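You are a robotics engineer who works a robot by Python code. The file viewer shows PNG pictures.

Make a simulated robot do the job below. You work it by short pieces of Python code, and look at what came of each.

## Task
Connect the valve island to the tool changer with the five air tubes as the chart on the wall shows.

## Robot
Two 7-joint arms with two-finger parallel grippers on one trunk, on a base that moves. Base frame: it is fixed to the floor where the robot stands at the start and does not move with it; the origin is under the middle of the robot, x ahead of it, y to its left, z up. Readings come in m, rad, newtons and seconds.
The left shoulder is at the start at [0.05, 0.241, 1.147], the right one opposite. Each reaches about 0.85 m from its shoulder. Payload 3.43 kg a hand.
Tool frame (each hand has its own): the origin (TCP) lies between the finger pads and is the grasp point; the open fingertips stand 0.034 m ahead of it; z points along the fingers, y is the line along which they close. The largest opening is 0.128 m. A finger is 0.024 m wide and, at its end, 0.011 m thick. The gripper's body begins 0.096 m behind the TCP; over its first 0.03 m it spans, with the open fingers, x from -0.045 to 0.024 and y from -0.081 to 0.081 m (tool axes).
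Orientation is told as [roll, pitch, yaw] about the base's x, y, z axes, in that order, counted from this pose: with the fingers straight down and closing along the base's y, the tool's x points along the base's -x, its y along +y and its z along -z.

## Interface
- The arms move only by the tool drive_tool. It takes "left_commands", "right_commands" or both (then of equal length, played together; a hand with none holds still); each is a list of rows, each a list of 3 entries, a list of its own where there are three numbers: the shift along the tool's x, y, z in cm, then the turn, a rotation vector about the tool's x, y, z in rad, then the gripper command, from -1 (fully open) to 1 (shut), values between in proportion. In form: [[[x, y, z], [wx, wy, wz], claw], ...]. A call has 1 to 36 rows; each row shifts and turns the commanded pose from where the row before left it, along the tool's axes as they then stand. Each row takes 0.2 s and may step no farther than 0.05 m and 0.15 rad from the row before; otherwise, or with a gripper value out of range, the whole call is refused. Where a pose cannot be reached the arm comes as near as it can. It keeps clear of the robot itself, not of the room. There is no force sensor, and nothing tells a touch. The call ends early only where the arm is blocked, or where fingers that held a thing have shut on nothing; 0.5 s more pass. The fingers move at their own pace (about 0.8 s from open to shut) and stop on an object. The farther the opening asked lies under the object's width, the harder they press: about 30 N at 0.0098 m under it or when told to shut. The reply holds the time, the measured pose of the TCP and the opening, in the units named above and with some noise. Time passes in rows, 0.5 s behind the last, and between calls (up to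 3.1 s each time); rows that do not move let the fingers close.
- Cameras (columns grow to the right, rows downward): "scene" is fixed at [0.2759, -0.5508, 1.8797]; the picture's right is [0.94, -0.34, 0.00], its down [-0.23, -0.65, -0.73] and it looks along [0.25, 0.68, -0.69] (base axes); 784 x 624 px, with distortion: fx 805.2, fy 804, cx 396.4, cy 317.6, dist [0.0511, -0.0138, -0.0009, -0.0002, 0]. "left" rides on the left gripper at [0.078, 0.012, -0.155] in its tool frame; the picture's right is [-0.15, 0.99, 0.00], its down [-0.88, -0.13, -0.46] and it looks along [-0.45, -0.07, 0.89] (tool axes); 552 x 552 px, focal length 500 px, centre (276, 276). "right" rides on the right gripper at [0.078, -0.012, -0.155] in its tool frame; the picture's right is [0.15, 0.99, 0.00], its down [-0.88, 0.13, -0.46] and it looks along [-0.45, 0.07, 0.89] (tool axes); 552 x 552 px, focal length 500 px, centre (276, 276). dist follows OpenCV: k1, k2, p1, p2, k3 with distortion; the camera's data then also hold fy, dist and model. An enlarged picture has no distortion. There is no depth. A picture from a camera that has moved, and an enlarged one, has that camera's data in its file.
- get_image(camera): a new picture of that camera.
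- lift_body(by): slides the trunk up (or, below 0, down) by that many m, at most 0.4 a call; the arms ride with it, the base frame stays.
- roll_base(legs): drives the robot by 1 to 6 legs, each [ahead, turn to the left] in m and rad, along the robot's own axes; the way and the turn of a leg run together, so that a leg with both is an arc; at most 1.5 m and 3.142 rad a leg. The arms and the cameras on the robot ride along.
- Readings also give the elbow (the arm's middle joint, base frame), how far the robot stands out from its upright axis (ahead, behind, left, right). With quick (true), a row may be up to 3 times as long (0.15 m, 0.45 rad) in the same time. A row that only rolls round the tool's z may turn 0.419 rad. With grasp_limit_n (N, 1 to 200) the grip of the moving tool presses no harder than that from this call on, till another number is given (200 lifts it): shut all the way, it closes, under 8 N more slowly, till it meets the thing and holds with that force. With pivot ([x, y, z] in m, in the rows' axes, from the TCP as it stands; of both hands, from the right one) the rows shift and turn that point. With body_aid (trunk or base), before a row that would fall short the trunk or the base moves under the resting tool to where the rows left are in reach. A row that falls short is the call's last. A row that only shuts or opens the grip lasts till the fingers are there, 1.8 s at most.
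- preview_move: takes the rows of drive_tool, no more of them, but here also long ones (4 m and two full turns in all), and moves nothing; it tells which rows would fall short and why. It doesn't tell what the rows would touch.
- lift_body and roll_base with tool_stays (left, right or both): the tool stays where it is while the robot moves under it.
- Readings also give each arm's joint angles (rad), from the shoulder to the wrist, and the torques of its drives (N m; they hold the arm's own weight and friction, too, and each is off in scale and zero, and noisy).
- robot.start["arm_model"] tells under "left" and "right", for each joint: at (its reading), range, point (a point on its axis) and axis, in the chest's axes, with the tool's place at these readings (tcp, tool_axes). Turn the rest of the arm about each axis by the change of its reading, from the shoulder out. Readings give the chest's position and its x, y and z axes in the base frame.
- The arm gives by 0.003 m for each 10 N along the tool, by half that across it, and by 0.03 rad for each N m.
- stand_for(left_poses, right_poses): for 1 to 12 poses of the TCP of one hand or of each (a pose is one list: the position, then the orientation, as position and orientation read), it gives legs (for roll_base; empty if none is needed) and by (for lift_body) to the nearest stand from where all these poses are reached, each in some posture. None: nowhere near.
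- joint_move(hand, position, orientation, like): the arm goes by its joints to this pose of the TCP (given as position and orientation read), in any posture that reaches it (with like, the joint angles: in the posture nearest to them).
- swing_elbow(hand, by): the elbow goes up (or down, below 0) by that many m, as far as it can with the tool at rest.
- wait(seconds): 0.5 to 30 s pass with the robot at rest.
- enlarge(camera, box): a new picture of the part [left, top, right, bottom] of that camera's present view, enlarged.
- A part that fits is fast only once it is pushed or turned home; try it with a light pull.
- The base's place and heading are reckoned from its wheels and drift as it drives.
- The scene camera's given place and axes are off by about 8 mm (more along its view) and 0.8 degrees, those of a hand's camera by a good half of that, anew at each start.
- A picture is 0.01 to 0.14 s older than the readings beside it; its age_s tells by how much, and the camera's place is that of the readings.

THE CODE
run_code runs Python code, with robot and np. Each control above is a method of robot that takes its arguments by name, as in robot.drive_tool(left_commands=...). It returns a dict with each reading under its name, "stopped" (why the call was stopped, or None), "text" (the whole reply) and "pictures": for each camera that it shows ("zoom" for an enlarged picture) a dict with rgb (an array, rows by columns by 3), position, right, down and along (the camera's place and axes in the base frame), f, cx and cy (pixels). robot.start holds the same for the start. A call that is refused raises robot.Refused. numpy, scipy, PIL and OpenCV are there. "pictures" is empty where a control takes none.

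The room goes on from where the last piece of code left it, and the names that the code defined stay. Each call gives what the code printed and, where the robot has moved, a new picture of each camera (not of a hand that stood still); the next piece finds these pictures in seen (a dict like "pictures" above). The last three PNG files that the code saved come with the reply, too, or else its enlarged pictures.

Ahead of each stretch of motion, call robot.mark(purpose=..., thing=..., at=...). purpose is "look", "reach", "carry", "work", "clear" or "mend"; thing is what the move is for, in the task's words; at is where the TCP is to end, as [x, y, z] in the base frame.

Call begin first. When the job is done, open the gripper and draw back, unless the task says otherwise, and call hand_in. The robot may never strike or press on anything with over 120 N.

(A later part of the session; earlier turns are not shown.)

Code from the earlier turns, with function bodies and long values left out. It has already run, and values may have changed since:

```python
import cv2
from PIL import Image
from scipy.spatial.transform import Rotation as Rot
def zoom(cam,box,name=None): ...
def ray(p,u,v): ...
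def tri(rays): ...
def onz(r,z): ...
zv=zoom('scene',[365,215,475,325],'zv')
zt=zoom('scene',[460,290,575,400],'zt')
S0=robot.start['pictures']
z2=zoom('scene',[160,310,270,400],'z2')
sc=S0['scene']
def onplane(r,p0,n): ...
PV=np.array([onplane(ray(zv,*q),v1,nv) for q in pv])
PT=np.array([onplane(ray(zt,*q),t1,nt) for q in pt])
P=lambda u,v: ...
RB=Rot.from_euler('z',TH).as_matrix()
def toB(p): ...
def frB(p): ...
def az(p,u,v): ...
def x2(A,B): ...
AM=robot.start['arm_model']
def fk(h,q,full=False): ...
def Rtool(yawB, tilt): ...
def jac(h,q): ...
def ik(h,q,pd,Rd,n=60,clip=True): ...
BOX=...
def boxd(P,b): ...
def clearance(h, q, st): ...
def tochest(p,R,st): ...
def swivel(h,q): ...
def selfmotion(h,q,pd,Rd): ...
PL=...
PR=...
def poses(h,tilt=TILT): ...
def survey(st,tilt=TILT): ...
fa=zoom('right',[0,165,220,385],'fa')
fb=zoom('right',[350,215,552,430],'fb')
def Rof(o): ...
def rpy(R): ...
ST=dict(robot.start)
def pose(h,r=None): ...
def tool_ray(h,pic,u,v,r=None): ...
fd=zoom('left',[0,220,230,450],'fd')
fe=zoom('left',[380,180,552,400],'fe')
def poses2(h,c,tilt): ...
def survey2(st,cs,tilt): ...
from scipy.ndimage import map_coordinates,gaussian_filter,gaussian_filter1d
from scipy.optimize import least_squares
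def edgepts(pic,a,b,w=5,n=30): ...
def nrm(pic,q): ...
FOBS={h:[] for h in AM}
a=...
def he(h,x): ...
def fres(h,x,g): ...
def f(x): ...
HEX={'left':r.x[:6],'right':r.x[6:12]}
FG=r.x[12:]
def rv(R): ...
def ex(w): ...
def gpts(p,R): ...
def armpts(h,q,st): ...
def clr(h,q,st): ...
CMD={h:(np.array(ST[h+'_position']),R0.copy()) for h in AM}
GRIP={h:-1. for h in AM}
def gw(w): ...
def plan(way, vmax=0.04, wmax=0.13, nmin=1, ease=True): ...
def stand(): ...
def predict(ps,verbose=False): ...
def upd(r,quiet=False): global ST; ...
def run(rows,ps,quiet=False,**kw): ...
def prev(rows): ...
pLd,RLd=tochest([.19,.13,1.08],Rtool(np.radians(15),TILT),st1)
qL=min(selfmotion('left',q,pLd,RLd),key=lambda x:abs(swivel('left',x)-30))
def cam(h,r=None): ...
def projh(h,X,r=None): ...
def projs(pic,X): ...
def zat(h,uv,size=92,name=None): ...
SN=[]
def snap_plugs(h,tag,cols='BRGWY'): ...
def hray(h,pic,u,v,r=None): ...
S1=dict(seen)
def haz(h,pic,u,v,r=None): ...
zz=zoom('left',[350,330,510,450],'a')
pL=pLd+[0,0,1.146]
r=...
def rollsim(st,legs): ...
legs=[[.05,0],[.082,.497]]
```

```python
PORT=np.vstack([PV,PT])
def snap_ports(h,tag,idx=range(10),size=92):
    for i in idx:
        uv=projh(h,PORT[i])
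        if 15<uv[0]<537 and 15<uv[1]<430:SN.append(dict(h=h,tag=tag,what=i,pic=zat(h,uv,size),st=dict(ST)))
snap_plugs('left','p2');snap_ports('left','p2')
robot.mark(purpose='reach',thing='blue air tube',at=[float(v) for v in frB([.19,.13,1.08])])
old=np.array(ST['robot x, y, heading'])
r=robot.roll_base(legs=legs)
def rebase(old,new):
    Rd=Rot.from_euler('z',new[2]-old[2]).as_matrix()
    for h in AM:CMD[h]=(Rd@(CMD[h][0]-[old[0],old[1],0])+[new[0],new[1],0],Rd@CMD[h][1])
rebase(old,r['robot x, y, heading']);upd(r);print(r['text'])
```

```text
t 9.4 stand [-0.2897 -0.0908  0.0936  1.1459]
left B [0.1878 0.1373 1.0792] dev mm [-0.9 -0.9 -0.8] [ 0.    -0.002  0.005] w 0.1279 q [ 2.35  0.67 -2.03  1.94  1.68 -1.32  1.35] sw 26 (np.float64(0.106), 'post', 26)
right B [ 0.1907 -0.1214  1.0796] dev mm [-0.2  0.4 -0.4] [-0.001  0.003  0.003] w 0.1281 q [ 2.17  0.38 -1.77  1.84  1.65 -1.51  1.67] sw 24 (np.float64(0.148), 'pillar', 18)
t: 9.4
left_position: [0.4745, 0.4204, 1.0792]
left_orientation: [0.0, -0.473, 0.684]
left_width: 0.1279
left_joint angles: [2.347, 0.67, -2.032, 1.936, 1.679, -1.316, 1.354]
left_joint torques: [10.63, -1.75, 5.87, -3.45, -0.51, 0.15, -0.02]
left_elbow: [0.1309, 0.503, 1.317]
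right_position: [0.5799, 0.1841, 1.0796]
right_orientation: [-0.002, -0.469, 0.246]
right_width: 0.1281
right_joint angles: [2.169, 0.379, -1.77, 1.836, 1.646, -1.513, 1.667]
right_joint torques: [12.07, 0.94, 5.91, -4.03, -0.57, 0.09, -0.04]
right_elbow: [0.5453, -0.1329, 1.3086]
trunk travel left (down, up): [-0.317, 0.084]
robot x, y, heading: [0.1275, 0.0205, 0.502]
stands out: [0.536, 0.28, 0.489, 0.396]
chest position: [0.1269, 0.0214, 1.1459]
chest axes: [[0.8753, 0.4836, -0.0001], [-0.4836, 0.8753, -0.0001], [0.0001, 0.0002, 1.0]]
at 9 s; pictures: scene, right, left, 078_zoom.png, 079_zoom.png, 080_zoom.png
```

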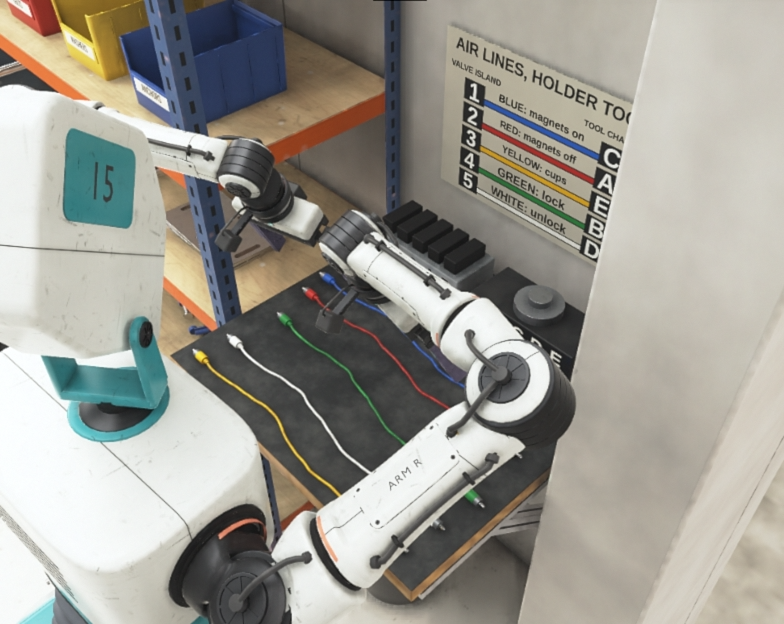

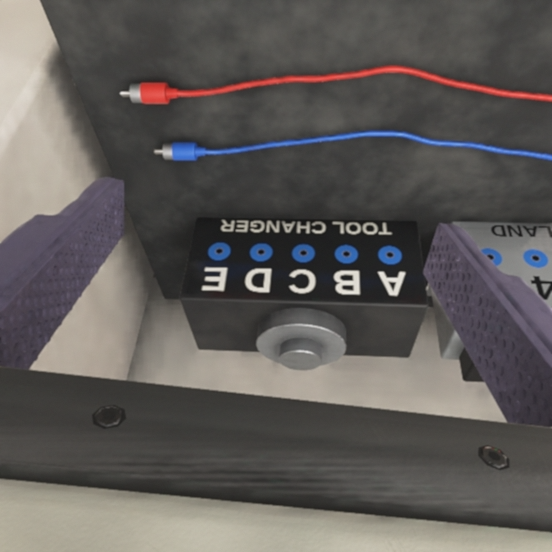

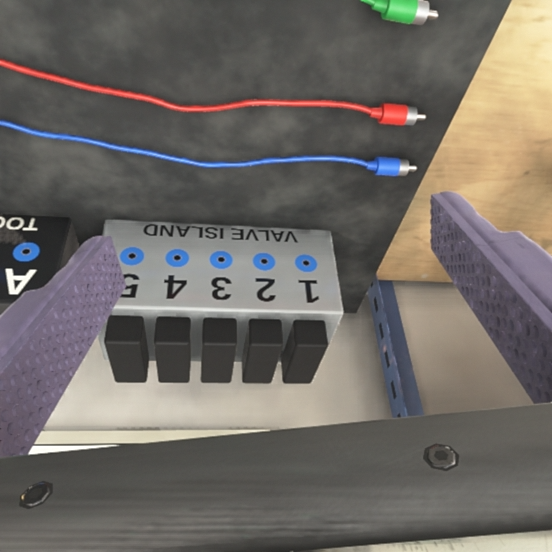

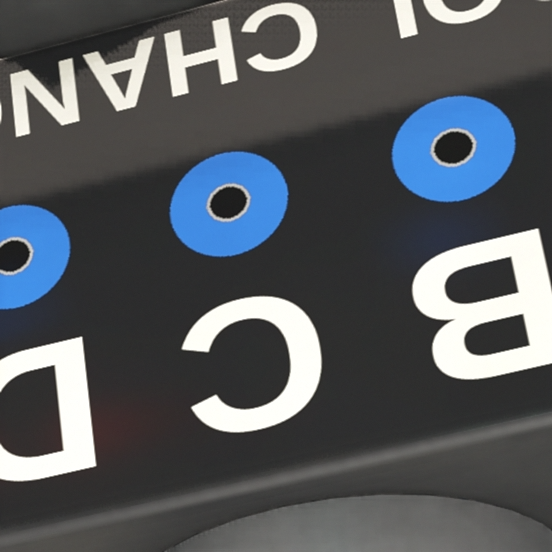

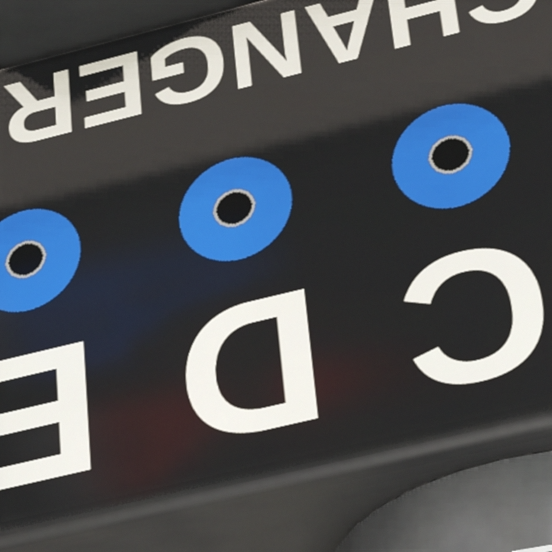

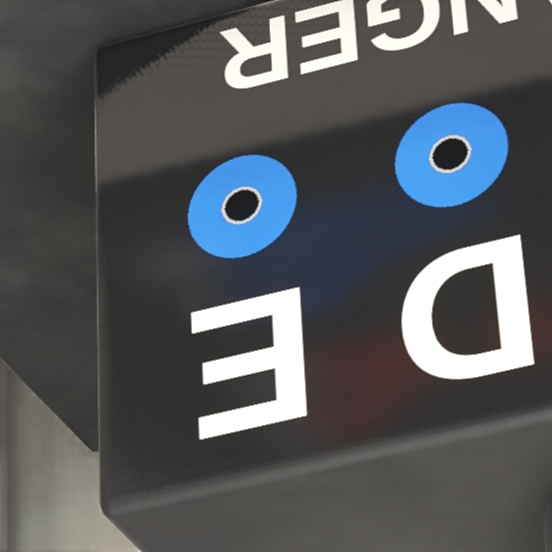

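```python
for h in AM: snap_plugs(h,'p3');snap_ports(h,'p3')
def rings(pic):
    im=pic['rgb'].astype(float);bl=gaussian_filter(im[...,2]-im[...,0],.7);m=(bl>60).astype(np.uint8)
    cs,hier=cv2.findContours(m,cv2.RETR_CCOMP,cv2.CHAIN_APPROX_NONE);out=[]
    for i,c in enumerate(cs):
        if hier[0][i][3]>=0 or len(c)<60 or hier[0][i][2]<0:continue
        (x,y),(A,B),an=cv2.fitEllipse(c);t=np.radians(an);P=(c[:,0]-[x,y])@np.array([[np.cos(t),-np.sin(t)],[np.sin(t),np.cos(t)]])
        e=(np.hypot(P[:,0]/(A/2),P[:,1]/(B/2))-1)*min(A,B)/2
        if e.std()<.6:out.append((x,y,A,B,an))
    return out
# plug shape: rs,rc,rp,rt,Lc,Ls,Lp,Lt,rb0,rb1,Lb
SH=np.array([.0073,.0069,.0024,.0012,.008,.026,.0075,.0098,.0042,.0028,.034])
def segs(s): return [(-s[5],s[0],-s[4],s[0]),(-s[4],s[1],0,s[1]),(0,s[2],s[6],s[2]),(s[6],s[2],s[7],s[3]),(-s[10],s[9],-s[5],s[8])]
SAMP=np.array([(0,k,f,sd) for k,n in ((0,14),(1,6),(2,6),(3,2),(4,4)) for f in np.linspace(.12,.88,n) for sd in (-1,1)]+[(1,k,f,a) for k,f,n in ((0,0,36),(0,1,36),(1,1,36),(3,1,12)) for a in np.linspace(0,2*np.pi,n,endpoint=False)])
def plug_pts(c,d,s,S,tang=False):
    # camera frame
    G=np.array(segs(s))[S[:,1].astype(int)];f=S[:,2];ss=G[:,0]+f*(G[:,2]-G[:,0]);rr=G[:,1]+f*(G[:,3]-G[:,1]);sl=(G[:,3]-G[:,1])/(G[:,2]-G[:,0])
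    sc_=-c@d;e1=-c-sc_*d;D=np.linalg.norm(e1);e1=e1/D;e2=np.cross(d,e1)
    ca=(rr+sl*(sc_-ss))/D;a=np.where(S[:,0]==0,S[:,3]*np.arccos(np.clip(ca,-1,1)),S[:,3])
    rad=np.cos(a)[:,None]*e1+np.sin(a)[:,None]*e2;X=c+ss[:,None]*d+rr[:,None]*rad
    if not tang:return X
    T=np.where(S[:,:1]==0,d+sl[:,None]*rad,np.cross(d,rad));return X,T
def plug_vis(X,c,d,s):
    t=np.linspace(.0003,.04,120);P=X[:,None]-t[None,:,None]*(X/np.linalg.norm(X,axis=1)[:,None])[:,None]-c;ss=P@d;rr=np.linalg.norm(P-ss[...,None]*d,axis=2);ins=np.zeros(ss.shape,bool)
    for a,ra,b,rb in segs(s):ins|=(ss>a)&(ss<b)&(rr<ra+(ss-a)/(b-a)*(rb-ra)-.00003)
    return ~ins.any(1)
def pix(pic,X):return X[...,:2]/X[...,2:]*pic['f']+[pic['cx']-.5,pic['cy']-.5]
def sm_img(pic):
    if '_g' not in pic:pic['_g']=gaussian_filter(np.sqrt(pic['rgb'].astype(np.float32)+10),(1,1,0))
    return pic['_g']
def search(pic,U,N,w):
    im=sm_img(pic);s=np.arange(-w,w+.01,.25);T=np.c_[-N[:,1],N[:,0]];v=0
    for o in (-1.5,0,1.5):
        P=U[:,None]+o*T[:,None]+s[None,:,None]*N[:,None];v=v+cv2.remap(im,P[...,0].astype(np.float32),P[...,1].astype(np.float32),cv2.INTER_CUBIC,borderMode=cv2.BORDER_REPLICATE)/3
    g=np.sqrt((gaussian_filter1d(v,2,axis=1,order=1,mode='nearest')**2).sum(2))*4;gw_=g*np.exp(-.5*(s/(w*1.0))**2);i=gw_.argmax(1)
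    for _ in range(6):
        ar=np.arange(len(i));ip=np.minimum(i+1,len(s)-1);im_=np.maximum(i-1,0);i=np.where(g[ar,ip]>g[ar,i],ip,np.where(g[ar,im_]>g[ar,i],im_,i))
    H,W=im.shape[:2];ok=(g[ar,i]>.15)&(i>0)&(i<len(s)-1)&(U[:,0]>3)&(U[:,0]<W-4)&(U[:,1]>3)&(U[:,1]<H-4)
    return U+s[i][:,None]*N,ok
def finger_occ(h,X,w,m=.0007):
    c,Rc=he(h,HEX[h]);Xt=X@Rc.T+c;t=np.linspace(.02,1,500);L=np.linalg.norm(Xt-c,axis=1)[:,None];P=c+((Xt-c)/L*np.minimum(L,.25))[:,None]*t[None,:,None]
    fin=(np.abs(P[...,0])<.012+m)&(P[...,2]<.034+m)&(np.abs(P[...,1])>w/2-m)&(np.abs(P[...,1])<w/2+np.where(P[...,2]>.012,.012,.02))
    return (fin|((P[...,0]<.025)&(P[...,2]<-.095))).any(1)
def plug_edges(pic,c,d,w,occ=None,s=None):
    s=SH if s is None else s
    X,T=plug_pts(c,d,s,SAMP,True);v=plug_vis(X,c,d,s)
    if occ:v&=~finger_occ(occ[0],X,*occ[1:])
    U=pix(pic,X);N=pix(pic,X+1e-5*T)-U;N=np.c_[-N[:,1],N[:,0]];N/=np.linalg.norm(N,axis=1)[:,None]+1e-12
    M,ok=search(pic,U,N,w);v&=ok;return SAMP[v],M[v],N[v]
def plug_res(pic,c,d,s,E): return ((pix(pic,plug_pts(c,d,s,E[0]))-E[1])*E[2]).sum(1)
def colmask(pic,c):
    im=gaussian_filter(pic['rgb'].astype(float),(1,1,0));R,G,B=im[...,0],im[...,1],im[...,2]
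    return {'B':(B-R>70)&(B-G>40),'R':(R-G>60)&(R-B>60),'G':(G-R>35)&(G-B>20),'Y':(R-B>70)&(G-B>55),'W':(im.min(2)>205)}[c]
def fit_plug(pic,c,d,col=None,occ=None,sig=(.004,.1),ws=(14,9,6,4,3)):
    if col:
        mid=c-d*.017;rpx=SH[0]*pic['f']/mid[2];dt=cv2.distanceTransform(colmask(pic,col).astype(np.uint8),cv2.DIST_L2,5)
        n,lab,stt,cen=cv2.connectedComponentsWithStats((dt>.65*rpx).astype(np.uint8))
        if n<2:return None
        u=pix(pic,mid);k=1+np.argmin(np.linalg.norm(cen[1:]-u,axis=1));c=c+np.r_[(cen[k]-u)/pic['f']*mid[2],0]
    c0,d0=c.copy(),d.copy();e1=np.cross(d0,c0);e1/=np.linalg.norm(e1);e2=np.cross(d0,e1);x=np.zeros(5)
    def un(x):
        d=d0+x[3]*e1+x[4]*e2;return c0+x[:3]*.01,d/np.linalg.norm(d)
    for w in ws:
        E=plug_edges(pic,*un(x),w,occ)
        if len(E[0])<20:return None
        r=least_squares(lambda x:np.r_[rob(plug_res(pic,*un(x),SH,E),max(1,w/4)),x[:3]*.01/sig[0],x[3]/.1,x[4]/sig[1]],x);x=r.x
    c,d=un(x);return c,d,E,np.median(np.abs(plug_res(pic,c,d,SH,E)))
def rob(r,k=1.): return np.sign(r)*k*np.sqrt(np.log1p((r/k)**2))
def draw(pic,c,d,E,size=300):
    im=pic['rgb'].copy();U=pix(pic,plug_pts(c,d,SH,E[0]));m=U.mean(0);R=np.abs(U-m).max()*1.35;k=size/2/R
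    im=cv2.warpAffine(im,np.array([[k,0,size/2-k*m[0]],[0,k,size/2-k*m[1]]]),(size,size),flags=cv2.INTER_CUBIC)
    for u in (E[1]-m)*k+size/2:cv2.circle(im,(int(round(u[0])),int(round(u[1]))),1,(0,255,255),-1)
    for u in (U-m)*k+size/2:cv2.circle(im,(int(round(u[0])),int(round(u[1]))),1,(255,0,255),-1)
    return im
def sheet(ims,name,nc=5):
    ims=list(ims)
    while len(ims)%nc:ims.append(np.zeros_like(ims[0]))
    Image.fromarray(np.vstack([np.hstack(ims[i:i+nc]) for i in range(0,len(ims),nc)])).save(name+'.png')
def camof(o):
    if o['h']=='scene':return sc['position'],Rot.from_matrix(np.c_[sc['right'],sc['down'],sc['along']]).as_matrix()
    return cam(o['h'],o['st'])
ims=[]
for k,o in enumerate(SN):
    if isinstance(o['what'],str) and len(o['what'])==2:
        col,side=o['what'];sg=1 if side=='L' else -1;C,Rc=camof(o);X=frB((PL if sg>0 else PR)[col]-[0,sg*.0098,0])
        f_=fit_plug(o['pic'],(X-C)@Rc,(RB[:,1]*sg)@Rc,col,None if o['h']=='scene' else (o['h'],.128),sig=(.004,.02));o['fit']=f_
        if f_:
            im=draw(o['pic'],*f_[:3],size=220);cv2.putText(im,'%d %s %s %s %.2f %d'%(k,o['h'][0],o['tag'],o['what'],f_[3],len(f_[2][0])),(2,14),0,.45,(255,255,0),1);ims.append(im)
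sheet(ims,'fits',7)
```

```text
at 9 s; pictures: fits.png
```

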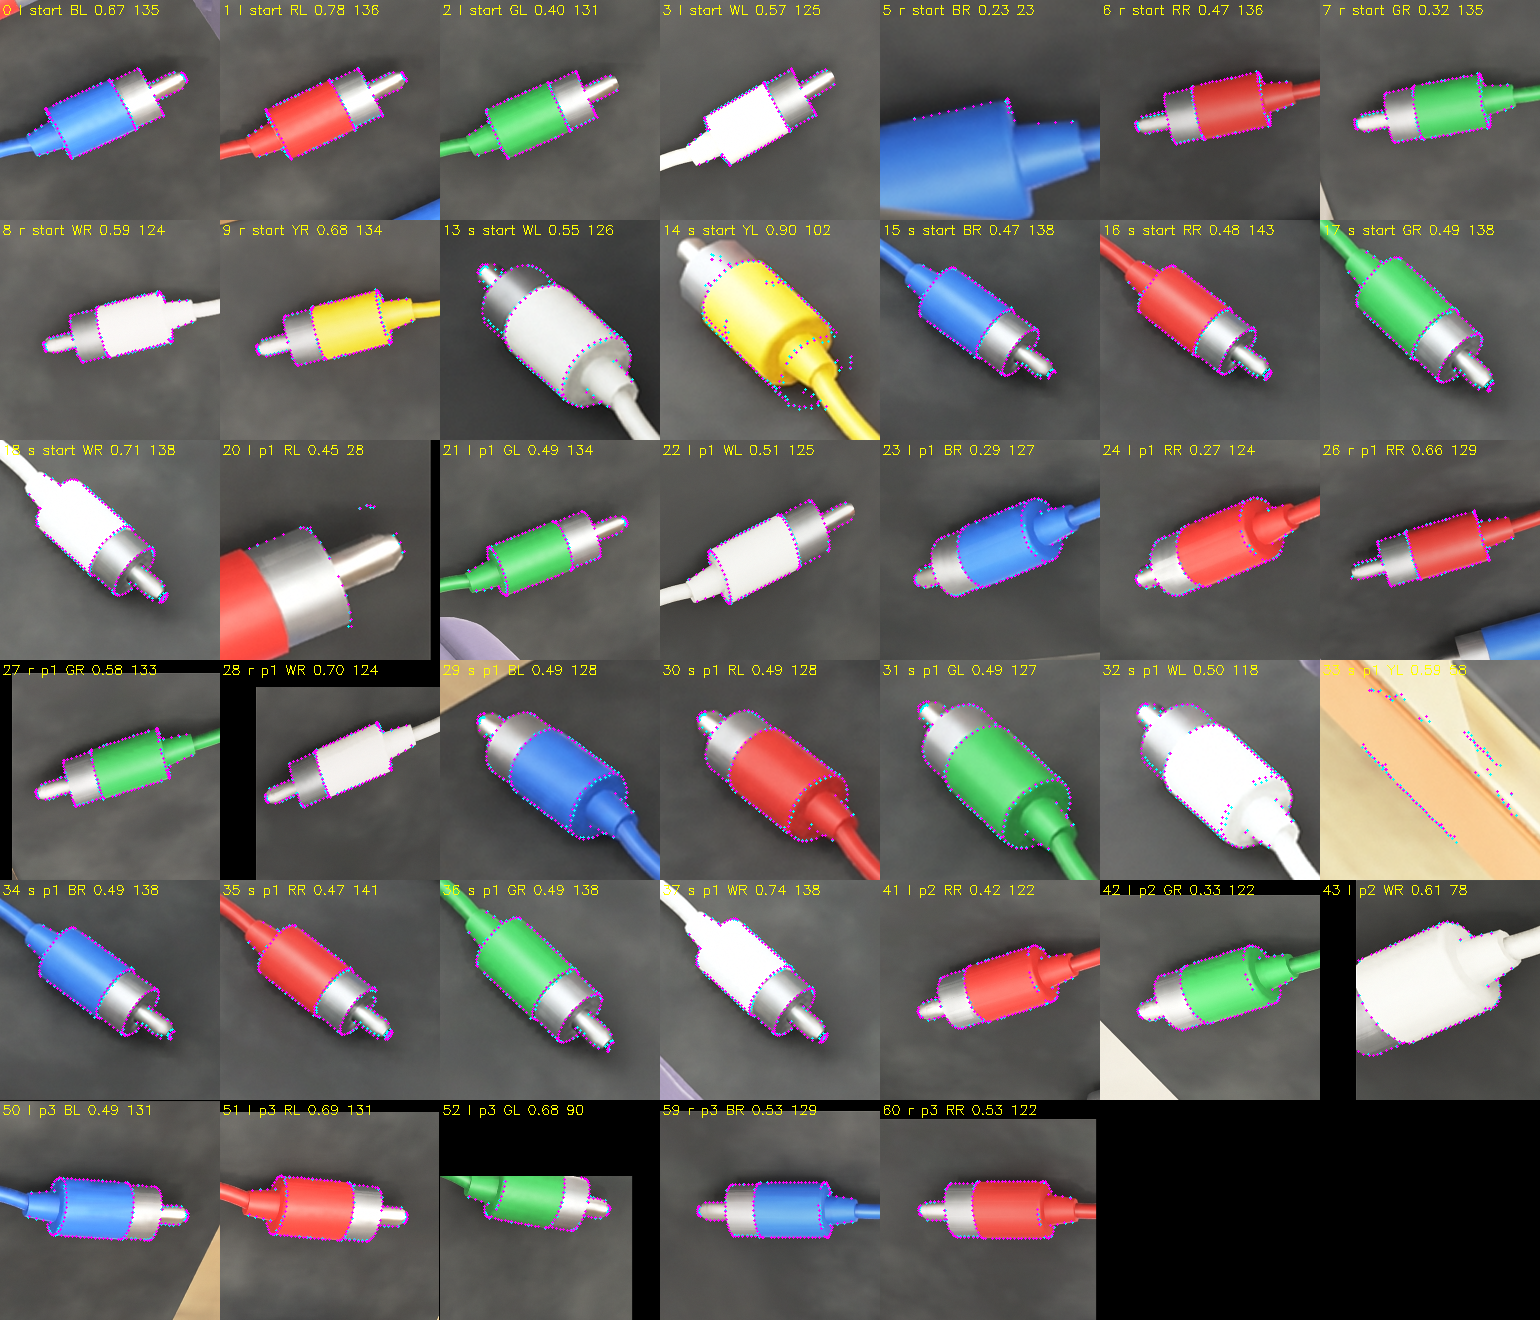

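```python
import time
for k in (5,14,20,33,43):SN[k]['fit']=None
PB=toB(PORT)
def portobs(o):
    C,Rc=camof(o);U=pix(o['pic'],(PORT-C)@Rc);out={}
    for x,y,A,B,an in rings(o['pic']):
        dd=np.linalg.norm(U-[x,y],axis=1);i=int(dd.argmin());size=.02*o['pic']['f']/((PORT[i]-C)@Rc)[2]
        if dd[i]<size*.9 and .8<max(A,B)/size<1.25:out[i]=np.r_[nrm(o['pic'],(x+.5,y+.5)),(max(A,B)+1)/o['pic']['f']]
    return out
SN+= [dict(h='scene',tag='start',what='V',pic=zv,st=None),dict(h='scene',tag='start',what='T',pic=zt,st=None)]
VIEWS={}
def addviews(L,era):
    for o in L:
        key=(o['h'],o['tag']) if o['h']!='scene' else ('scene','')
        V=VIEWS.setdefault(key,dict(h=o['h'],st=o['st'],era=era(o),ports={},plugs=[]))
        if o.get('fit'):V['plugs'].append(o)
        elif not(isinstance(o['what'],str) and len(o['what'])==2):
            for i,v in portobs(o).items():V['ports'].setdefault(i,[]).append(v)
addviews(SN,lambda o:0 if o['tag'] in('start','p1','p2') else 1)
for k,V in VIEWS.items():print(k,{i:len(v) for i,v in V['ports'].items()},[o['what'] for o in V['plugs']])
def ringcen(c,n,r=.01):
    C=r*r*(np.eye(3)-np.outer(n,n))-np.outer(c,c);return C[:2,2]/C[2,2]
PAR={};PRI={}
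def addpar(k,v,s,m=None):
    if k not in PAR:PAR[k]=np.array(v,float);PRI[k]=(np.array(v if m is None else m,float),np.ones(len(v))*s)
for h in AM:addpar('he'+h,HEX[h],np.r_[[.003]*3,[.007]*3],np.zeros(6))
addpar('fg',FG,np.array([.001,.001,.02,.001]),[.012,0,0,0]);addpar('scene',np.zeros(6),np.r_[[.01]*3,[.015]*3]);addpar('era0',[0,0,0],np.array([.004,.004,.01]))
addpar('sh',SH,.001);addpar('blkV',[.418,.129,0],np.array([.02,.02,.03]));addpar('blkT',[.418,-.12,0],np.array([.02,.02,.03]));addpar('pz',[.909,.04,.876],np.array([.02,.002,.02]))
for c in 'BRGWY':
    addpar(c+'L',[PL[c][0],PL[c][1]-.01,np.pi/2,0],np.array([.02,.02,.2,.01]));addpar(c+'R',[PR[c][0],PR[c][1]+.01,-np.pi/2,0],np.array([.02,.02,.2,.01]))
def portpos(P,i):
    b=P['blkV' if i<5 else 'blkT'];k=2-i%5;n=np.array([np.cos(b[2]),np.sin(b[2]),0])
    return np.array([b[0],b[1],P['pz'][0]])+k*P['pz'][1]*np.array([-n[1],n[0],0]),n
def plugpos(P,w):
    x=P[w];return np.array([x[0],x[1],P['pz'][2]+x[3]*.015]),np.array([np.cos(x[2])*np.cos(x[3]),np.sin(x[2])*np.cos(x[3]),np.sin(x[3])])
def viewtcp(P,key):
    V=VIEWS[key]
    if 'pose' not in V:p,R=pose(V['h'],V['st']);V['pose']=(toB(p),RB.T@R)
    p,R=V['pose'];x=P['v%s%s'%key];p=p+x[:3];R=ex(x[3:])@R
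    if V['era']!=1:e=P['era%d'%V['era']];Rz=ex([0,0,e[2]]);o=np.array([-.35,-.07,0]);p=Rz@(p-o)+o+[e[0],e[1],0];R=Rz@R
    return p,R
SCB=(toB(sc['position']),RB.T@camof(dict(h='scene'))[1])
def viewcam(P,key):
    if key[0]=='scene':return SCB[0]+P['scene'][:3],ex(P['scene'][3:])@SCB[1]
    p,R=viewtcp(P,key);c,Rc=he(key[0],P['he'+key[0]]);return p+R@c,R@Rc
def blocks():
    B=[]
    for h in AM:B.append((['he'+h,'fg'],lambda P,h=h:rob(fres(h,P['he'+h],P['fg'])/2),'fing'+h))
    for key,V in VIEWS.items():
        if key[0]=='scene':dep=['scene']
        else:
            addpar('v%s%s'%key,np.zeros(6),np.r_[[.0009]*3,[.002]*3]);dep=['v%s%s'%key,'he'+key[0]]+(['era%d'%V['era']] if V['era']!=1 else [])
        if V['ports']:
            def f(P,key=key,V=V):
                C,Rc=viewcam(P,key);out=[]
                for i,v in V['ports'].items():
                    X,n=portpos(P,i);out.append((ringcen((X-C)@Rc,n@Rc)-np.mean(v,0)[:2])/.00025)
                return rob(np.concatenate(out),2)
            B.append((dep+['blkV','blkT','pz'],f,'ports%s%s'%key))
        for o in V['plugs']:
            def f(P,key=key,o=o):
                C,Rc=viewcam(P,key);X,d=plugpos(P,o['what']);return rob(plug_res(o['pic'],(X-C)@Rc,d@Rc,P['sh'],o['fit'][2]))/3
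            B.append((dep+[o['what'],'pz','sh'],f,o['what']+'%s%s'%key))
    return B
def BA(it=15):
    global SH,FG,PORT,COV,IDX
    B=blocks();IDX={};n=0
    for k in PAR:IDX[k]=np.arange(n,n+len(PAR[k]));n+=len(PAR[k])
    for _ in range(it):
        H=np.zeros((n,n));g=np.zeros(n);cost=0
        for k in PAR:H[IDX[k],IDX[k]]+=1/PRI[k][1]**2;g[IDX[k]]+=(PAR[k]-PRI[k][0])/PRI[k][1]**2;cost+=(((PAR[k]-PRI[k][0])/PRI[k][1])**2).sum()
        for dep,f,name in B:
            ROBST['mode']='set';r0=f(PAR);ROBST['mode']='use';J=[];ii=[]
            for k in dep:
                for j in range(len(PAR[k])):
                    PAR[k][j]+=1e-7;J.append((f(PAR)-r0)/1e-7);PAR[k][j]-=1e-7;ii.append(IDX[k][j])
            J=np.array(J);H[np.ix_(ii,ii)]+=J@J.T;g[ii]+=J@r0;cost+=r0@r0
        dx=-np.linalg.solve(H,g)
        for k in PAR:PAR[k]+=dx[IDX[k]]
    ROBST['mode']=None;COV=np.linalg.inv(H);SH=PAR['sh'].copy();FG=PAR['fg']
    for h in AM:HEX[h]=PAR['he'+h].copy()
    PORT=np.array([frB(portpos(PAR,i)[0]) for i in range(10)])
    print('cost',cost,'step',np.abs(dx).max(),{nm:round(float(np.sqrt(np.mean(f(PAR)**2))),2) for d,f,nm in B})
ROBST={'mode':None}
def rob(r,k=1.):
    if ROBST['mode'] is None:return np.sign(r)*k*np.sqrt(np.log1p((r/k)**2))
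    if ROBST['mode']=='set':ROBST['w']=1/np.sqrt(1+(r/k)**2)**.75
    return r*ROBST['w']
def show(keys=None):
    for k in keys or PAR:print(k,(PAR[k]*1000).round(2),'+-',(np.sqrt(np.diag(COV))[IDX[k]]*1000).round(2))
t=time.time();BA(25);print(time.time()-t);show()
```

```text
('left', 'start') {} ['BL', 'RL', 'GL', 'WL']
('right', 'start') {} ['RR', 'GR', 'WR', 'YR']
('scene', '') {4: 1, 3: 1, 2: 1, 1: 1, 0: 1, 9: 1, 8: 1, 7: 1, 6: 1, 5: 1} ['WL', 'BR', 'RR', 'GR', 'WR', 'BL', 'RL', 'GL', 'WL', 'BR', 'RR', 'GR', 'WR']
('left', 'p1') {3: 1, 2: 1, 1: 1} ['GL', 'WL', 'BR', 'RR']
('right', 'p1') {} ['RR', 'GR', 'WR']
('left', 'p2') {5: 2, 6: 2, 7: 2, 8: 2, 9: 1} ['RR', 'GR']
('left', 'p3') {0: 1, 1: 1, 2: 1, 3: 1, 4: 1, 5: 1} ['BL', 'RL', 'GL']
('right', 'p3') {5: 1, 6: 1, 7: 1, 8: 1, 9: 1} ['BR', 'RR']
cost 208.64715556593865 step 1.1336031019447565e-08 {'fingleft': 0.55, 'fingright': 0.65, 'BLleftstart': 0.25, 'RLleftstart': 0.25, 'GLleftstart': 0.2, 'WLleftstart': 0.2, 'RRrightstart': 0.19, 'GRrightstart': 0.2, 'WRrightstart': 0.21, 'YRrightstart': 0.18, 'portsscene': 0.14, 'WLscene': 0.22, 'BRscene': 0.19, 'RRscene': 0.2, 'GRscene': 0.21, 'WRscene': 0.21, 'BLscene': 0.18, 'RLscene': 0.18, 'GLscene': 0.19, 'portsleftp1': 0.41, 'GLleftp1': 0.19, 'WLleftp1': 0.25, 'BRleftp1': 0.2, 'RRleftp1': 0.2, 'RRrightp1': 0.28, 'GRrightp1': 0.22, 'WRrightp1': 0.25, 'portsleftp2': 0.31, 'RRleftp2': 0.22, 'GRleftp2': 0.24, 'portsleftp3': 0.38, 'BLleftp3': 0.2, 'RLleftp3': 0.23, 'GLleftp3': 0.26, 'portsrightp3': 0.38, 'BRrightp3': 0.22, 'RRrightp3': 0.25}
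4.796655654907227
heleft [  0.44   2.09   1.76   1.75  -2.26 -10.58] +- [0.51 0.37 0.99 1.48 1.67 1.27]
heright [ -0.55  -0.47  -2.49 -10.71  -3.26   4.91] +- [0.5  0.34 1.08 1.67 1.65 1.51]
fg [11.65 -0.16  0.55 -0.23] +- [0.19 0.36 2.39 0.56]
scene [ 3.84 -6.66 -2.97 -3.2   4.4   9.4 ] +- [2.3  2.21 2.12 0.89 1.15 2.02]
era0 [-0.62  0.37 10.7 ] +- [0.88 1.32 1.68]
sh [ 7.46  6.96  2.39  1.16  7.98 26.74  7.57  9.45  4.12  3.24 34.08] +- [0.02 0.03 0.04 0.08 0.04 0.07 0.22 0.07 0.07 0.19 0.98]
blkV [416.   132.3   10.92] +- [1.4  0.86 2.53]
blkT [ 418.79 -117.77   11.23] +- [1.47 0.84 2.58]
pz [893.18  40.01 855.63] +- [1.23 0.09 1.28]
BL [ 322.42  285.77 1581.15    1.5 ] +- [1.35 1.   6.25 6.33]
BR [  331.39  -238.37 -1549.89     2.6 ] +- [1.45 0.9  5.84 5.86]
RL [ 270.88  273.05 1571.04   -0.46] +- [1.28 0.94 5.53 6.26]
RR [  274.99  -251.11 -1553.71    -3.83] +- [1.39 0.9  4.63 4.68]
GL [ 193.78  250.37 1514.42   -0.88] +- [1.2  0.88 4.39 5.68]
GR [  166.94  -273.1  -1614.08    -4.54] +- [1.3  0.94 4.71 5.56]
WL [  93.86  264.84 1575.2     2.36] +- [1.17 0.91 4.19 6.34]
WR [   97.15  -259.23 -1557.97    -3.4 ] +- [1.25 0.96 5.15 6.84]
YL [  33.96  266.89 1570.8     0.  ] +- [ 20.  20. 200.  10.]
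YR [   35.04  -249.93 -1559.64    -0.5 ] +- [1.24 1.01 6.97 8.97]
vleftstart [-0.07  0.04 -0.35  0.19 -0.08  0.94] +- [0.61 0.69 0.64 1.73 1.52 1.18]
vrightstart [ 0.91  0.09  0.02 -0.01 -1.91 -1.06] +- [0.6  0.72 0.76 1.7  1.51 1.33]
vleftp1 [-0.76 -0.18  0.17  0.61  0.32 -0.62] +- [0.51 0.61 0.56 1.21 1.32 1.17]
vrightp1 [-1.   -0.18 -0.88 -0.27  0.84 -0.01] +- [0.6  0.68 0.65 1.73 1.45 1.36]
vleftp2 [ 0.89  0.25  0.11 -0.2  -0.27  0.88] +- [0.55 0.62 0.55 1.35 1.47 1.41]
vleftp3 [ 0.39 -0.4   0.55 -1.06 -0.54 -1.32] +- [0.71 0.72 0.54 1.25 1.54 1.61]
vrightp3 [-0.43  0.34  0.47 -0.64  0.82  0.9 ] +- [0.71 0.72 0.56 1.53 1.67 1.66]
at 9 s; pictures: none, as the robot has not moved
```

```python
PRI['pz']=(np.array([.893,.04,.8556]),np.array([.02,.00002,.02]));BA(6);show(['pz','heleft','heright','sh'])
def vaz(key,pic,u,v):
    C,Rc=viewcam(PAR,key)
    if pic is sc:d=Rc@(camof(dict(h='scene'))[1].T@ray(sc,u,v)[1])
    else:d=Rc@np.r_[nrm(pic,(u,v)),1]
    return C[:2],d[:2]/np.linalg.norm(d[:2])
# post's near corner in the left start picture: zoom b had box 330..552 x 20..300
print('pillar',x2(vaz(('right','p1'),S1['right'],440,360),vaz(('scene',''),sc,590,305)))
print('post front-left',x2(vaz(('left','start'),S0['left'],520,161),vaz(('scene',''),z2,392,40)))
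print('post near',x2(vaz(('left','start'),S0['left'],480,189),vaz(('scene',''),z2,455,40)))
TILT=np.radians(25);FACE=.029;ZB=PAR['pz'][2]-.0075
BOX['bench']=([0,-.3,.8],[.55,.3,ZB]);BOX['blk']=([.418,-.23,.84],[.52,.24,.985])
def pickpose(X,d,clear=.0012):
    yaw=np.arctan2(d[1],d[0]);R=Rtool(yaw,TILT);p=X-FACE*np.array([np.cos(yaw),np.sin(yaw),0]);p[2]=X[2]-.0075+clear+.034*np.cos(TILT)+.012*np.sin(TILT);return p,R
def W(p,R,g):return (frB(p),RB@R,g)
way={}
for h,w in (('left','BL'),('right','BR')):
    p,R=pickpose(*plugpos(PAR,w));way[h]=[W(p+[0,0,.03],R,gw(.045))]
rows,ps=plan(way);Q=predict(ps,True);prev(rows)
```

```text
cost 207.00425108634929 step 2.3768913010797026e-07 {'fingleft': 0.55, 'fingright': 0.65, 'BLleftstart': 0.25, 'RLleftstart': 0.25, 'GLleftstart': 0.2, 'WLleftstart': 0.2, 'RRrightstart': 0.19, 'GRrightstart': 0.2, 'WRrightstart': 0.21, 'YRrightstart': 0.18, 'portsscene': 0.14, 'WLscene': 0.22, 'BRscene': 0.19, 'RRscene': 0.2, 'GRscene': 0.21, 'WRscene': 0.21, 'BLscene': 0.19, 'RLscene': 0.18, 'GLscene': 0.19, 'portsleftp1': 0.41, 'GLleftp1': 0.19, 'WLleftp1': 0.25, 'BRleftp1': 0.2, 'RRleftp1': 0.2, 'RRrightp1': 0.28, 'GRrightp1': 0.22, 'WRrightp1': 0.25, 'portsleftp2': 0.31, 'RRleftp2': 0.22, 'GRleftp2': 0.24, 'portsleftp3': 0.38, 'BLleftp3': 0.2, 'RLleftp3': 0.23, 'GLleftp3': 0.26, 'portsrightp3': 0.38, 'BRrightp3': 0.22, 'RRrightp3': 0.25}
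pz [893.19  40.   855.66] +- [0.98 0.02 0.99]
heleft [  0.4    2.09   1.82   1.8   -2.32 -10.57] +- [0.51 0.36 0.99 1.48 1.62 1.26]
heright [ -0.58  -0.47  -2.43 -10.62  -3.23   4.95] +- [0.5  0.34 1.08 1.64 1.64 1.48]
sh [ 7.46  6.95  2.39  1.16  7.97 26.73  7.56  9.45  4.11  3.24 34.08] +- [0.02 0.02 0.04 0.08 0.04 0.05 0.22 0.07 0.07 0.18 0.98]
pillar [ 0.2662 -0.3227]
post front-left [0.1239 0.3694]
post near [0.1264 0.3374]
left [0.194  0.1429 1.0735] [ 2.34  0.66 -2.05  1.92  1.67 -1.32  1.39] 0.0 26 (np.float64(0.102), 'post', 26)
left [0.2045 0.1522 1.0606] [ 2.31  0.63 -2.08  1.88  1.65 -1.32  1.48] 0.0 28 (np.float64(0.098), 'post', 26)
left [0.2176 0.1638 1.0445] [ 2.27  0.59 -2.11  1.81  1.63 -1.33  1.57] 0.0 29 (np.float64(0.093), 'post', 26)
left [0.2307 0.1754 1.0283] [ 2.23  0.55 -2.14  1.74  1.62 -1.33  1.66] 0.0 31 (np.float64(0.088), 'post', 12)
left [0.2439 0.187  1.0122] [ 2.18  0.51 -2.17  1.65  1.62 -1.34  1.74] 0.0 32 (np.float64(0.079), 'post', 12)
left [0.257  0.1986 0.996 ] [ 2.13  0.47 -2.19  1.55  1.63 -1.35  1.81] 0.0 33 (np.float64(0.071), 'post', 12)
left [0.2701 0.2102 0.9799] [ 2.07  0.42 -2.21  1.44  1.65 -1.37  1.87] 0.0 34 (np.float64(0.063), 'post', 11)
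left [0.2833 0.2218 0.9637] [ 2.01  0.38 -2.22  1.3   1.67 -1.38  1.92] 0.0 35 (np.float64(0.057), 'post', 11)
left [0.2964 0.2335 0.9476] [ 1.94  0.33 -2.23  1.15  1.7  -1.4   1.95] 0.0 36 (np.float64(0.054), 'post', 11)
left [0.3096 0.2451 0.9314] [ 1.86  0.27 -2.24  0.96  1.73 -1.43  1.96] 0.0 37 (np.float64(0.038), 'blk', 28)
left [0.3183 0.2528 0.9207] [ 1.79  0.22 -2.24  0.8   1.75 -1.46  1.95] 0.0 37 (np.float64(0.02), 'blk', 28)
left [0.3227 0.2567 0.9153] [ 1.75  0.19 -2.24  0.7   1.77 -1.47  1.94] 0.0 37 (np.float64(0.011), 'blk', 28)
pred left rows 12 q [ 1.75  0.19 -2.24  0.7   1.77 -1.47  1.94] err 0.0 sw 37 clr (np.float64(0.011), 'blk', 28)
right [ 0.1964 -0.1252  1.0735] [ 2.16  0.37 -1.79  1.82  1.64 -1.52  1.71] 0.0 25 (np.float64(0.145), 'pillar', 18)
right [ 0.2073 -0.1321  1.0606] [ 2.14  0.35 -1.82  1.78  1.63 -1.53  1.79] 0.0 25 (np.float64(0.141), 'pillar', 11)
right [ 0.221  -0.1407  1.0445] [ 2.11  0.32 -1.86  1.72  1.62 -1.54  1.88] 0.0 26 (np.float64(0.132), 'pillar', 11)
right [ 0.2347 -0.1492  1.0283] [ 2.08  0.3  -1.9   1.65  1.61 -1.55  1.96] 0.0 27 (np.float64(0.122), 'pillar', 11)
right [ 0.2485 -0.1578  1.0122] [ 2.04  0.27 -1.93  1.56  1.61 -1.56  2.04] 0.0 27 (np.float64(0.113), 'pillar', 11)
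right [ 0.2622 -0.1664  0.996 ] [ 1.99  0.24 -1.96  1.47  1.62 -1.57  2.11] 0.0 28 (np.float64(0.104), 'pillar', 11)
right [ 0.2759 -0.175   0.9799] [ 1.95  0.21 -1.99  1.36  1.63 -1.58  2.16] 0.0 28 (np.float64(0.095), 'pillar', 11)
right [ 0.2896 -0.1836  0.9637] [ 1.9   0.17 -2.01  1.23  1.65 -1.6   2.21] 0.0 28 (np.float64(0.087), 'pillar', 11)
right [ 0.3033 -0.1921  0.9476] [ 1.84  0.13 -2.03  1.09  1.66 -1.61  2.25] 0.0 28 (np.float64(0.064), 'blk', 36)
right [ 0.317  -0.2007  0.9314] [ 1.78  0.08 -2.04  0.92  1.68 -1.63  2.27] 0.0 29 (np.float64(0.035), 'blk', 36)
right [ 0.3262 -0.2064  0.9207] [ 1.73  0.04 -2.05  0.77  1.69 -1.65  2.27] 0.0 29 (np.float64(0.016), 'blk', 36)
right [ 0.3307 -0.2093  0.9153] [ 1.7   0.01 -2.06  0.69  1.7  -1.66  2.26] 0.0 29 (np.float64(0.006), 'blk', 36)
pred right rows 12 q [ 1.7   0.01 -2.06  0.69  1.7  -1.66  2.26] err 0.0 sw 29 clr (np.float64(0.006), 'blk', 36)
arm-arm 0.035
preview: every row is in reach
at 9 s; pictures: scene
```

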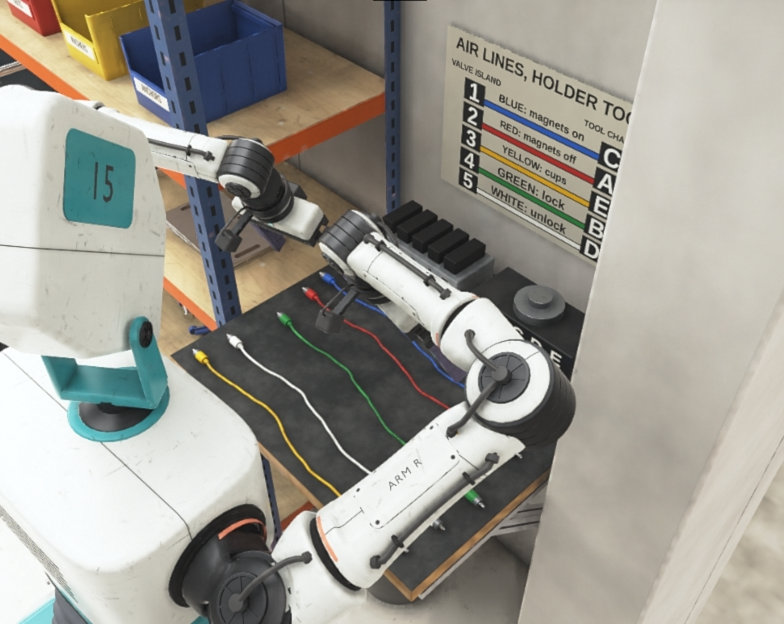

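```python
BOX['post']=([.124,.328,0],[.17,.37,2.2]);BOX['beam']=([.125,.328,1.09],[.56,1.2,1.165]);BOX['blk']=([.416,-.23,.84],[.52,.24,.953]);BOX['coil']=([.428,-.17,.84],[.52,.23,.99])
def mark(purpose,thing,p):robot.mark(purpose=purpose,thing=thing,at=[float(v) for v in p])
mark('reach','blue air tube',way['right'][-1][0]);r=run(rows,ps)
```

```text
t 12.3 stand [-0.2897 -0.0911  0.0936  1.1454]
left B [0.3216 0.2579 0.9162] dev mm [-1.1  1.2  0.9] [-0.    -0.     0.009] w 0.0448 q [ 1.74  0.2  -2.16  0.7   1.7  -1.5   1.95] sw 33 (np.float64(0.02), 'coil', 28)
right B [ 0.3285 -0.2097  0.9148] dev mm [-2.2 -0.4 -0.5] [0.002 0.006 0.007] w 0.0453 q [ 1.69  0.02 -2.02  0.68  1.66 -1.67  2.25] sw 26 (np.float64(0.014), 'coil', 36)
at 12 s; pictures: scene, right, left
```

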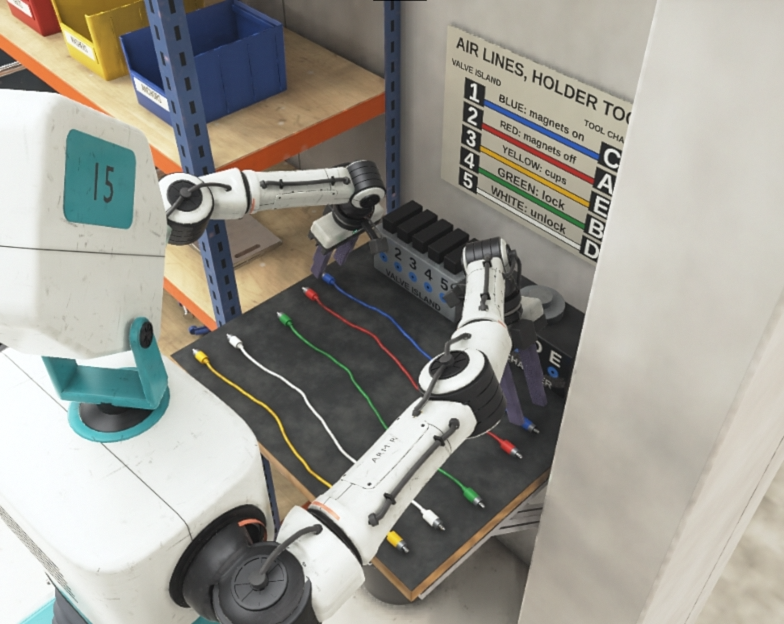

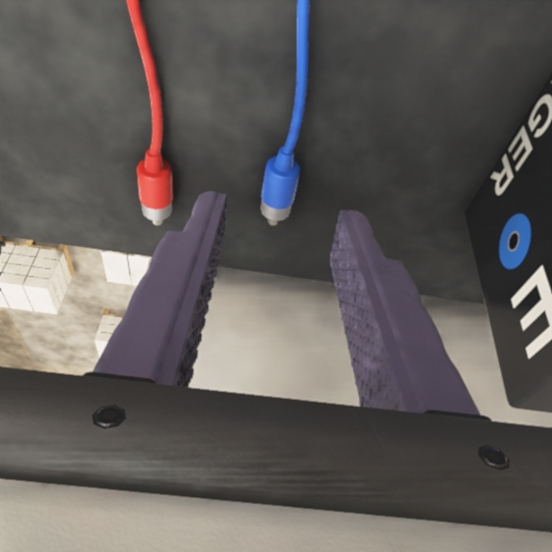

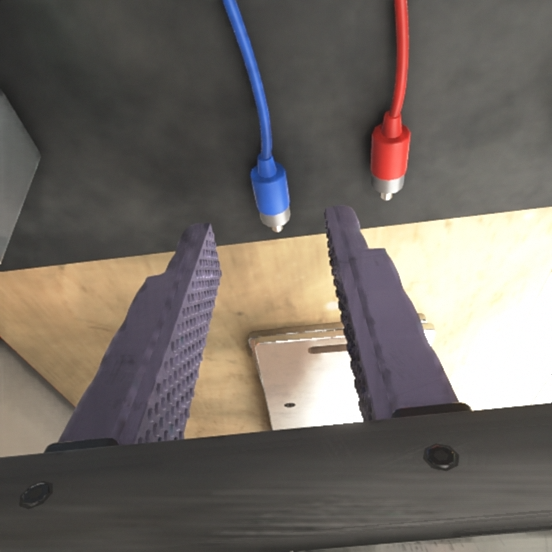

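```python
def camB(h,r=None):
    C,Rc=cam(h,r);return toB(C),RB.T@Rc
def look_plug(h,w,tag,X=None,d=None,sig=(.002,.02),col=True):
    if X is None:X,d=plugpos(PAR,w)
    C,Rc=camB(h);uv=projh(h,frB(X-d*.012));pic=zat(h,uv,max(92,int(.05*500/np.linalg.norm(X-C))))
    f_=fit_plug(pic,(X-C)@Rc,d@Rc,w[0] if col else None,(h,ST[h+'_width']),sig=sig,ws=(24,14,9,6,4,3))
    o=dict(h=h,tag=tag,what=w,pic=pic,st=dict(ST),fit=f_)
    if f_:
        o['im']=draw(pic,*f_[:3],size=380);cv2.putText(o['im'],'%s %s %.2f %d'%(h[0],w,f_[3],len(f_[2][0])),(2,14),0,.45,(255,255,0),1)
    return o
new=[look_plug('left','BL','p4'),look_plug('left','RL','p4'),look_plug('right','BR','p4'),look_plug('right','RR','p4')]
sheet([o['im'] for o in new],'fits',4)
n0=len(SN);SN+=new;snap_ports('right','p4',[9])
fL=zoom('left',[160,185,390,415],'fL');fR=zoom('right',[170,170,400,400],'fR')
for h,pic in (('left',fL),('right',fR)):
    c,Rc=he(h,HEX[h])
    for sg in(-1,1):
        y=sg*(.045/2+FG[1]);print(h,pix(pic,(np.array([[FG[0],y,.034],[-FG[0],y,.034],[FG[0],y,-.03]])-c)@Rc).round(1).tolist())
```

```text
left [[123.5, 87.5], [149.5, 211.7], [58.0, 280.3]]
left [[391.6, 52.8], [404.4, 180.6], [434.5, 235.6]]
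right [[140.5, 57.6], [127.7, 184.4], [95.0, 230.1]]
right [[404.7, 93.3], [378.7, 216.6], [463.1, 276.4]]
at 12 s; pictures: fits.png, fL.png, fR.png
```

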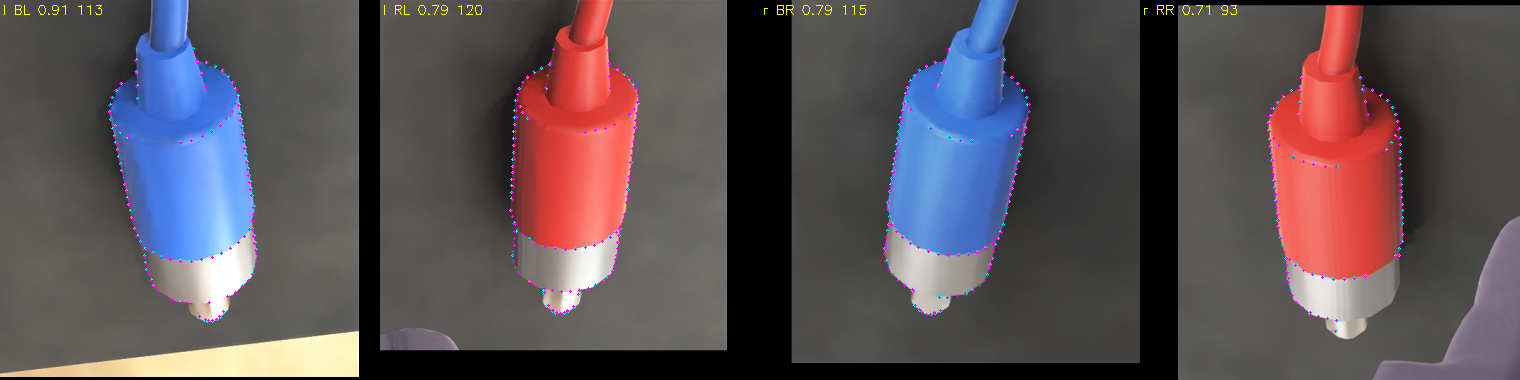

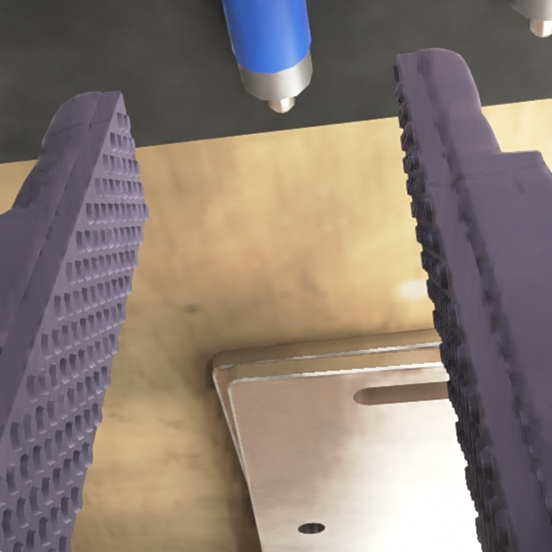

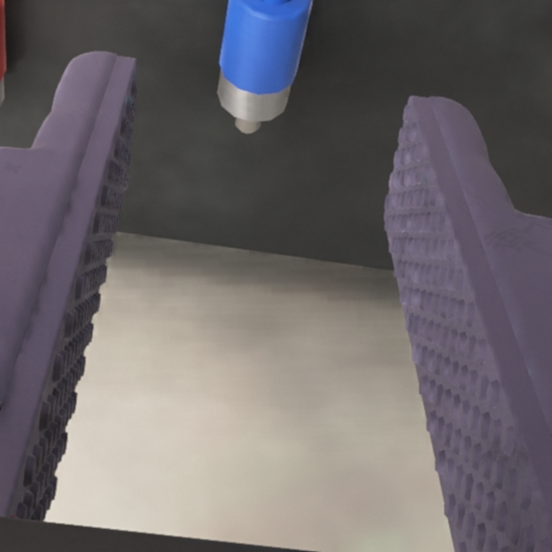

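```python
FPT={'left':[(-1,.128,nrm(fd,(265.5,40.5))),(1,.128,nrm(fe,(249.5,37.5))),(-1,.045,nrm(fL,(121,92))),(1,.045,nrm(fL,(397.5,55)))],
     'right':[(-1,.128,nrm(fa,(310,39.5))),(1,.128,nrm(fb,(263.5,22.5))),(-1,.045,nrm(fR,(136,58.5))),(1,.045,nrm(fR,(410.5,96.5)))]}
for h in AM:FOBS[h]=[o for o in FOBS[h] if o[0]!='tip']
fres0=fres
def fres(h,x,g):
    c,Rc=he(h,x);out=[fres0(h,x,g)]
    for sg,w,m in FPT[h]:
        X=(np.array([g[0],sg*(w/2+g[1]),.034])-c)@Rc;out.append((X[:2]/X[2]-m)/.0004)
    return np.concatenate(out)
addviews(SN[n0:],lambda o:1);BA(12);show(['pz','heleft','heright','fg','sh','blkV','blkT','vleftp4','vrightp4'])
for h,w in (('left','BL'),('right','BR')):
    p,R=viewtcp(PAR,(h,'p4'));pt_,Rt=pickpose(*plugpos(PAR,w));print(h,(pt_-p)*1000,rv(Rt@R.T),'cmd-act',(toB(CMD[h][0])-p)*1000)
```

```text
cost 251.94702754494995 step 2.241937349253866e-06 {'fingleft': 0.67, 'fingright': 0.69, 'BLleftstart': 0.26, 'RLleftstart': 0.26, 'GLleftstart': 0.21, 'WLleftstart': 0.21, 'RRrightstart': 0.2, 'GRrightstart': 0.2, 'WRrightstart': 0.22, 'YRrightstart': 0.2, 'portsscene': 0.17, 'WLscene': 0.22, 'BRscene': 0.19, 'RRscene': 0.2, 'GRscene': 0.21, 'WRscene': 0.21, 'BLscene': 0.19, 'RLscene': 0.18, 'GLscene': 0.19, 'portsleftp1': 0.42, 'GLleftp1': 0.19, 'WLleftp1': 0.25, 'BRleftp1': 0.2, 'RRleftp1': 0.19, 'RRrightp1': 0.29, 'GRrightp1': 0.23, 'WRrightp1': 0.25, 'portsleftp2': 0.31, 'RRleftp2': 0.21, 'GRleftp2': 0.23, 'portsleftp3': 0.38, 'BLleftp3': 0.19, 'RLleftp3': 0.22, 'GLleftp3': 0.24, 'portsrightp3': 0.38, 'BRrightp3': 0.22, 'RRrightp3': 0.25, 'BLleftp4': 0.26, 'RLleftp4': 0.29, 'portsrightp4': 0.1, 'BRrightp4': 0.26, 'RRrightp4': 0.27}
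pz [894.22  40.   856.89] +- [0.56 0.02 0.56]
heleft [  1.67   2.46  -0.55   3.52  -3.72 -10.65] +- [0.27 0.29 0.42 1.2  1.39 0.91]
heright [ 0.62 -0.54 -4.83 -9.45 -4.15  4.52] +- [0.27 0.29 0.47 1.27 1.42 0.94]
fg [11.87  0.95  0.06 -0.98] +- [0.13 0.12 1.84 0.32]
sh [ 7.47  6.96  2.39  1.22  8.   26.69  7.72  9.44  4.1   3.17 34.38] +- [0.01 0.02 0.04 0.08 0.04 0.04 0.19 0.07 0.06 0.14 0.86]
blkV [413.14 131.68  10.06] +- [0.55 0.52 2.02]
blkT [ 415.73 -118.35   10.74] +- [0.56 0.53 1.87]
vleftp4 [-0.22 -1.03  0.65 -0.32 -0.06 -0.49] +- [0.6  0.59 0.45 1.88 1.73 1.64]
vrightp4 [ 0.84  1.23 -0.04  0.27  0.15  0.14] +- [0.61 0.59 0.44 1.8  1.55 1.61]
left [ -1.3668  -0.7054 -30.3008] [ 0.0007  0.0001 -0.0046] cmd-act [ 1.3297 -0.1746 -1.5777]
right [ -1.8176  -1.346  -28.2164] [-0.0025 -0.0066 -0.0093] cmd-act [ 1.3643 -0.8096  0.522 ]
at 12 s; pictures: none, as the robot has not moved
```

```python
def anchor(h,p,R):CMD[h]=(frB(p),RB@R)
def addrow(rows,ps,g):
    for h in rows:rows[h].append([[0,0,0],[0,0,0],float(g)]);ps[h].append(ps[h][-1])
way={};HELD={}
for h,w in (('left','BL'),('right','BR')):
    anchor(h,*viewtcp(PAR,(h,'p4')));X,d=plugpos(PAR,w);p,R=pickpose(X,d);way[h]=[W(p,R,GRIP[h])];HELD[h]=((X-p)@R,d@R)
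rows,ps=plan(way,vmax=.015);addrow(rows,ps,1)
mark('reach','blue air tube',way['right'][-1][0]);r=run(rows,ps)
def look_held(h,col,sig=(.0015,.02),first=False):
    c,Rc=he(h,HEX[h]);X,d=HELD[h];Xc=(X-c)@Rc;dc=d@Rc;m=Xc-dc*.011;pic=zat(h,m[:2]/m[2]*500+276,104)
    f_=fit_plug(pic,Xc,dc,None,(h,ST[h+'_width']+.0012,.0003),sig=sig,ws=(20,12,8,5,4,3))
    X2=Rc@f_[0]+c;d2=Rc@f_[1];print(h,'held',(X2*1000).round(2),d2,'change',((X2-X)*1000).round(2),(d2-d).round(3),'res',round(f_[3],2),len(f_[2][0]))
    return (X2,d2),draw(pic,*f_[:3],size=500)
out=[look_held(h,'B') for h in AM];sheet([o[1] for o in out],'held',2)
```

```text
t 14.3 stand [-0.2896 -0.091   0.0936  1.1459]
left B [0.3207 0.2559 0.8857] dev mm [ 0.7 -0.3 -0.8] [ 0.002  0.005 -0.004] w 0.0133 q [ 1.68  0.19 -2.16  0.69  1.67 -1.46  1.96] sw 33 (np.float64(0.012), 'blk', 28)
right B [ 0.3287 -0.2104  0.8859] dev mm [ 1.1 -0.6 -0.6] [-0.005 -0.003  0.001] w 0.0133 q [ 1.66  0.02 -2.07  0.7   1.67 -1.62  2.29] sw 28 (np.float64(0.009), 'blk', 36)
left held [-14.84  -0.21  40.47] [-0.9119  0.0004  0.4104] change [-1.06 -0.21  1.4 ] [-0.004  0.    -0.008] res 0.94 60
right held [-14.72   0.22  41.36] [-0.915   0.0011  0.4035] change [-0.94  0.22  2.29] [-0.007  0.001 -0.015] res 0.59 65
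at 14 s; pictures: scene, right, left, held.png
```

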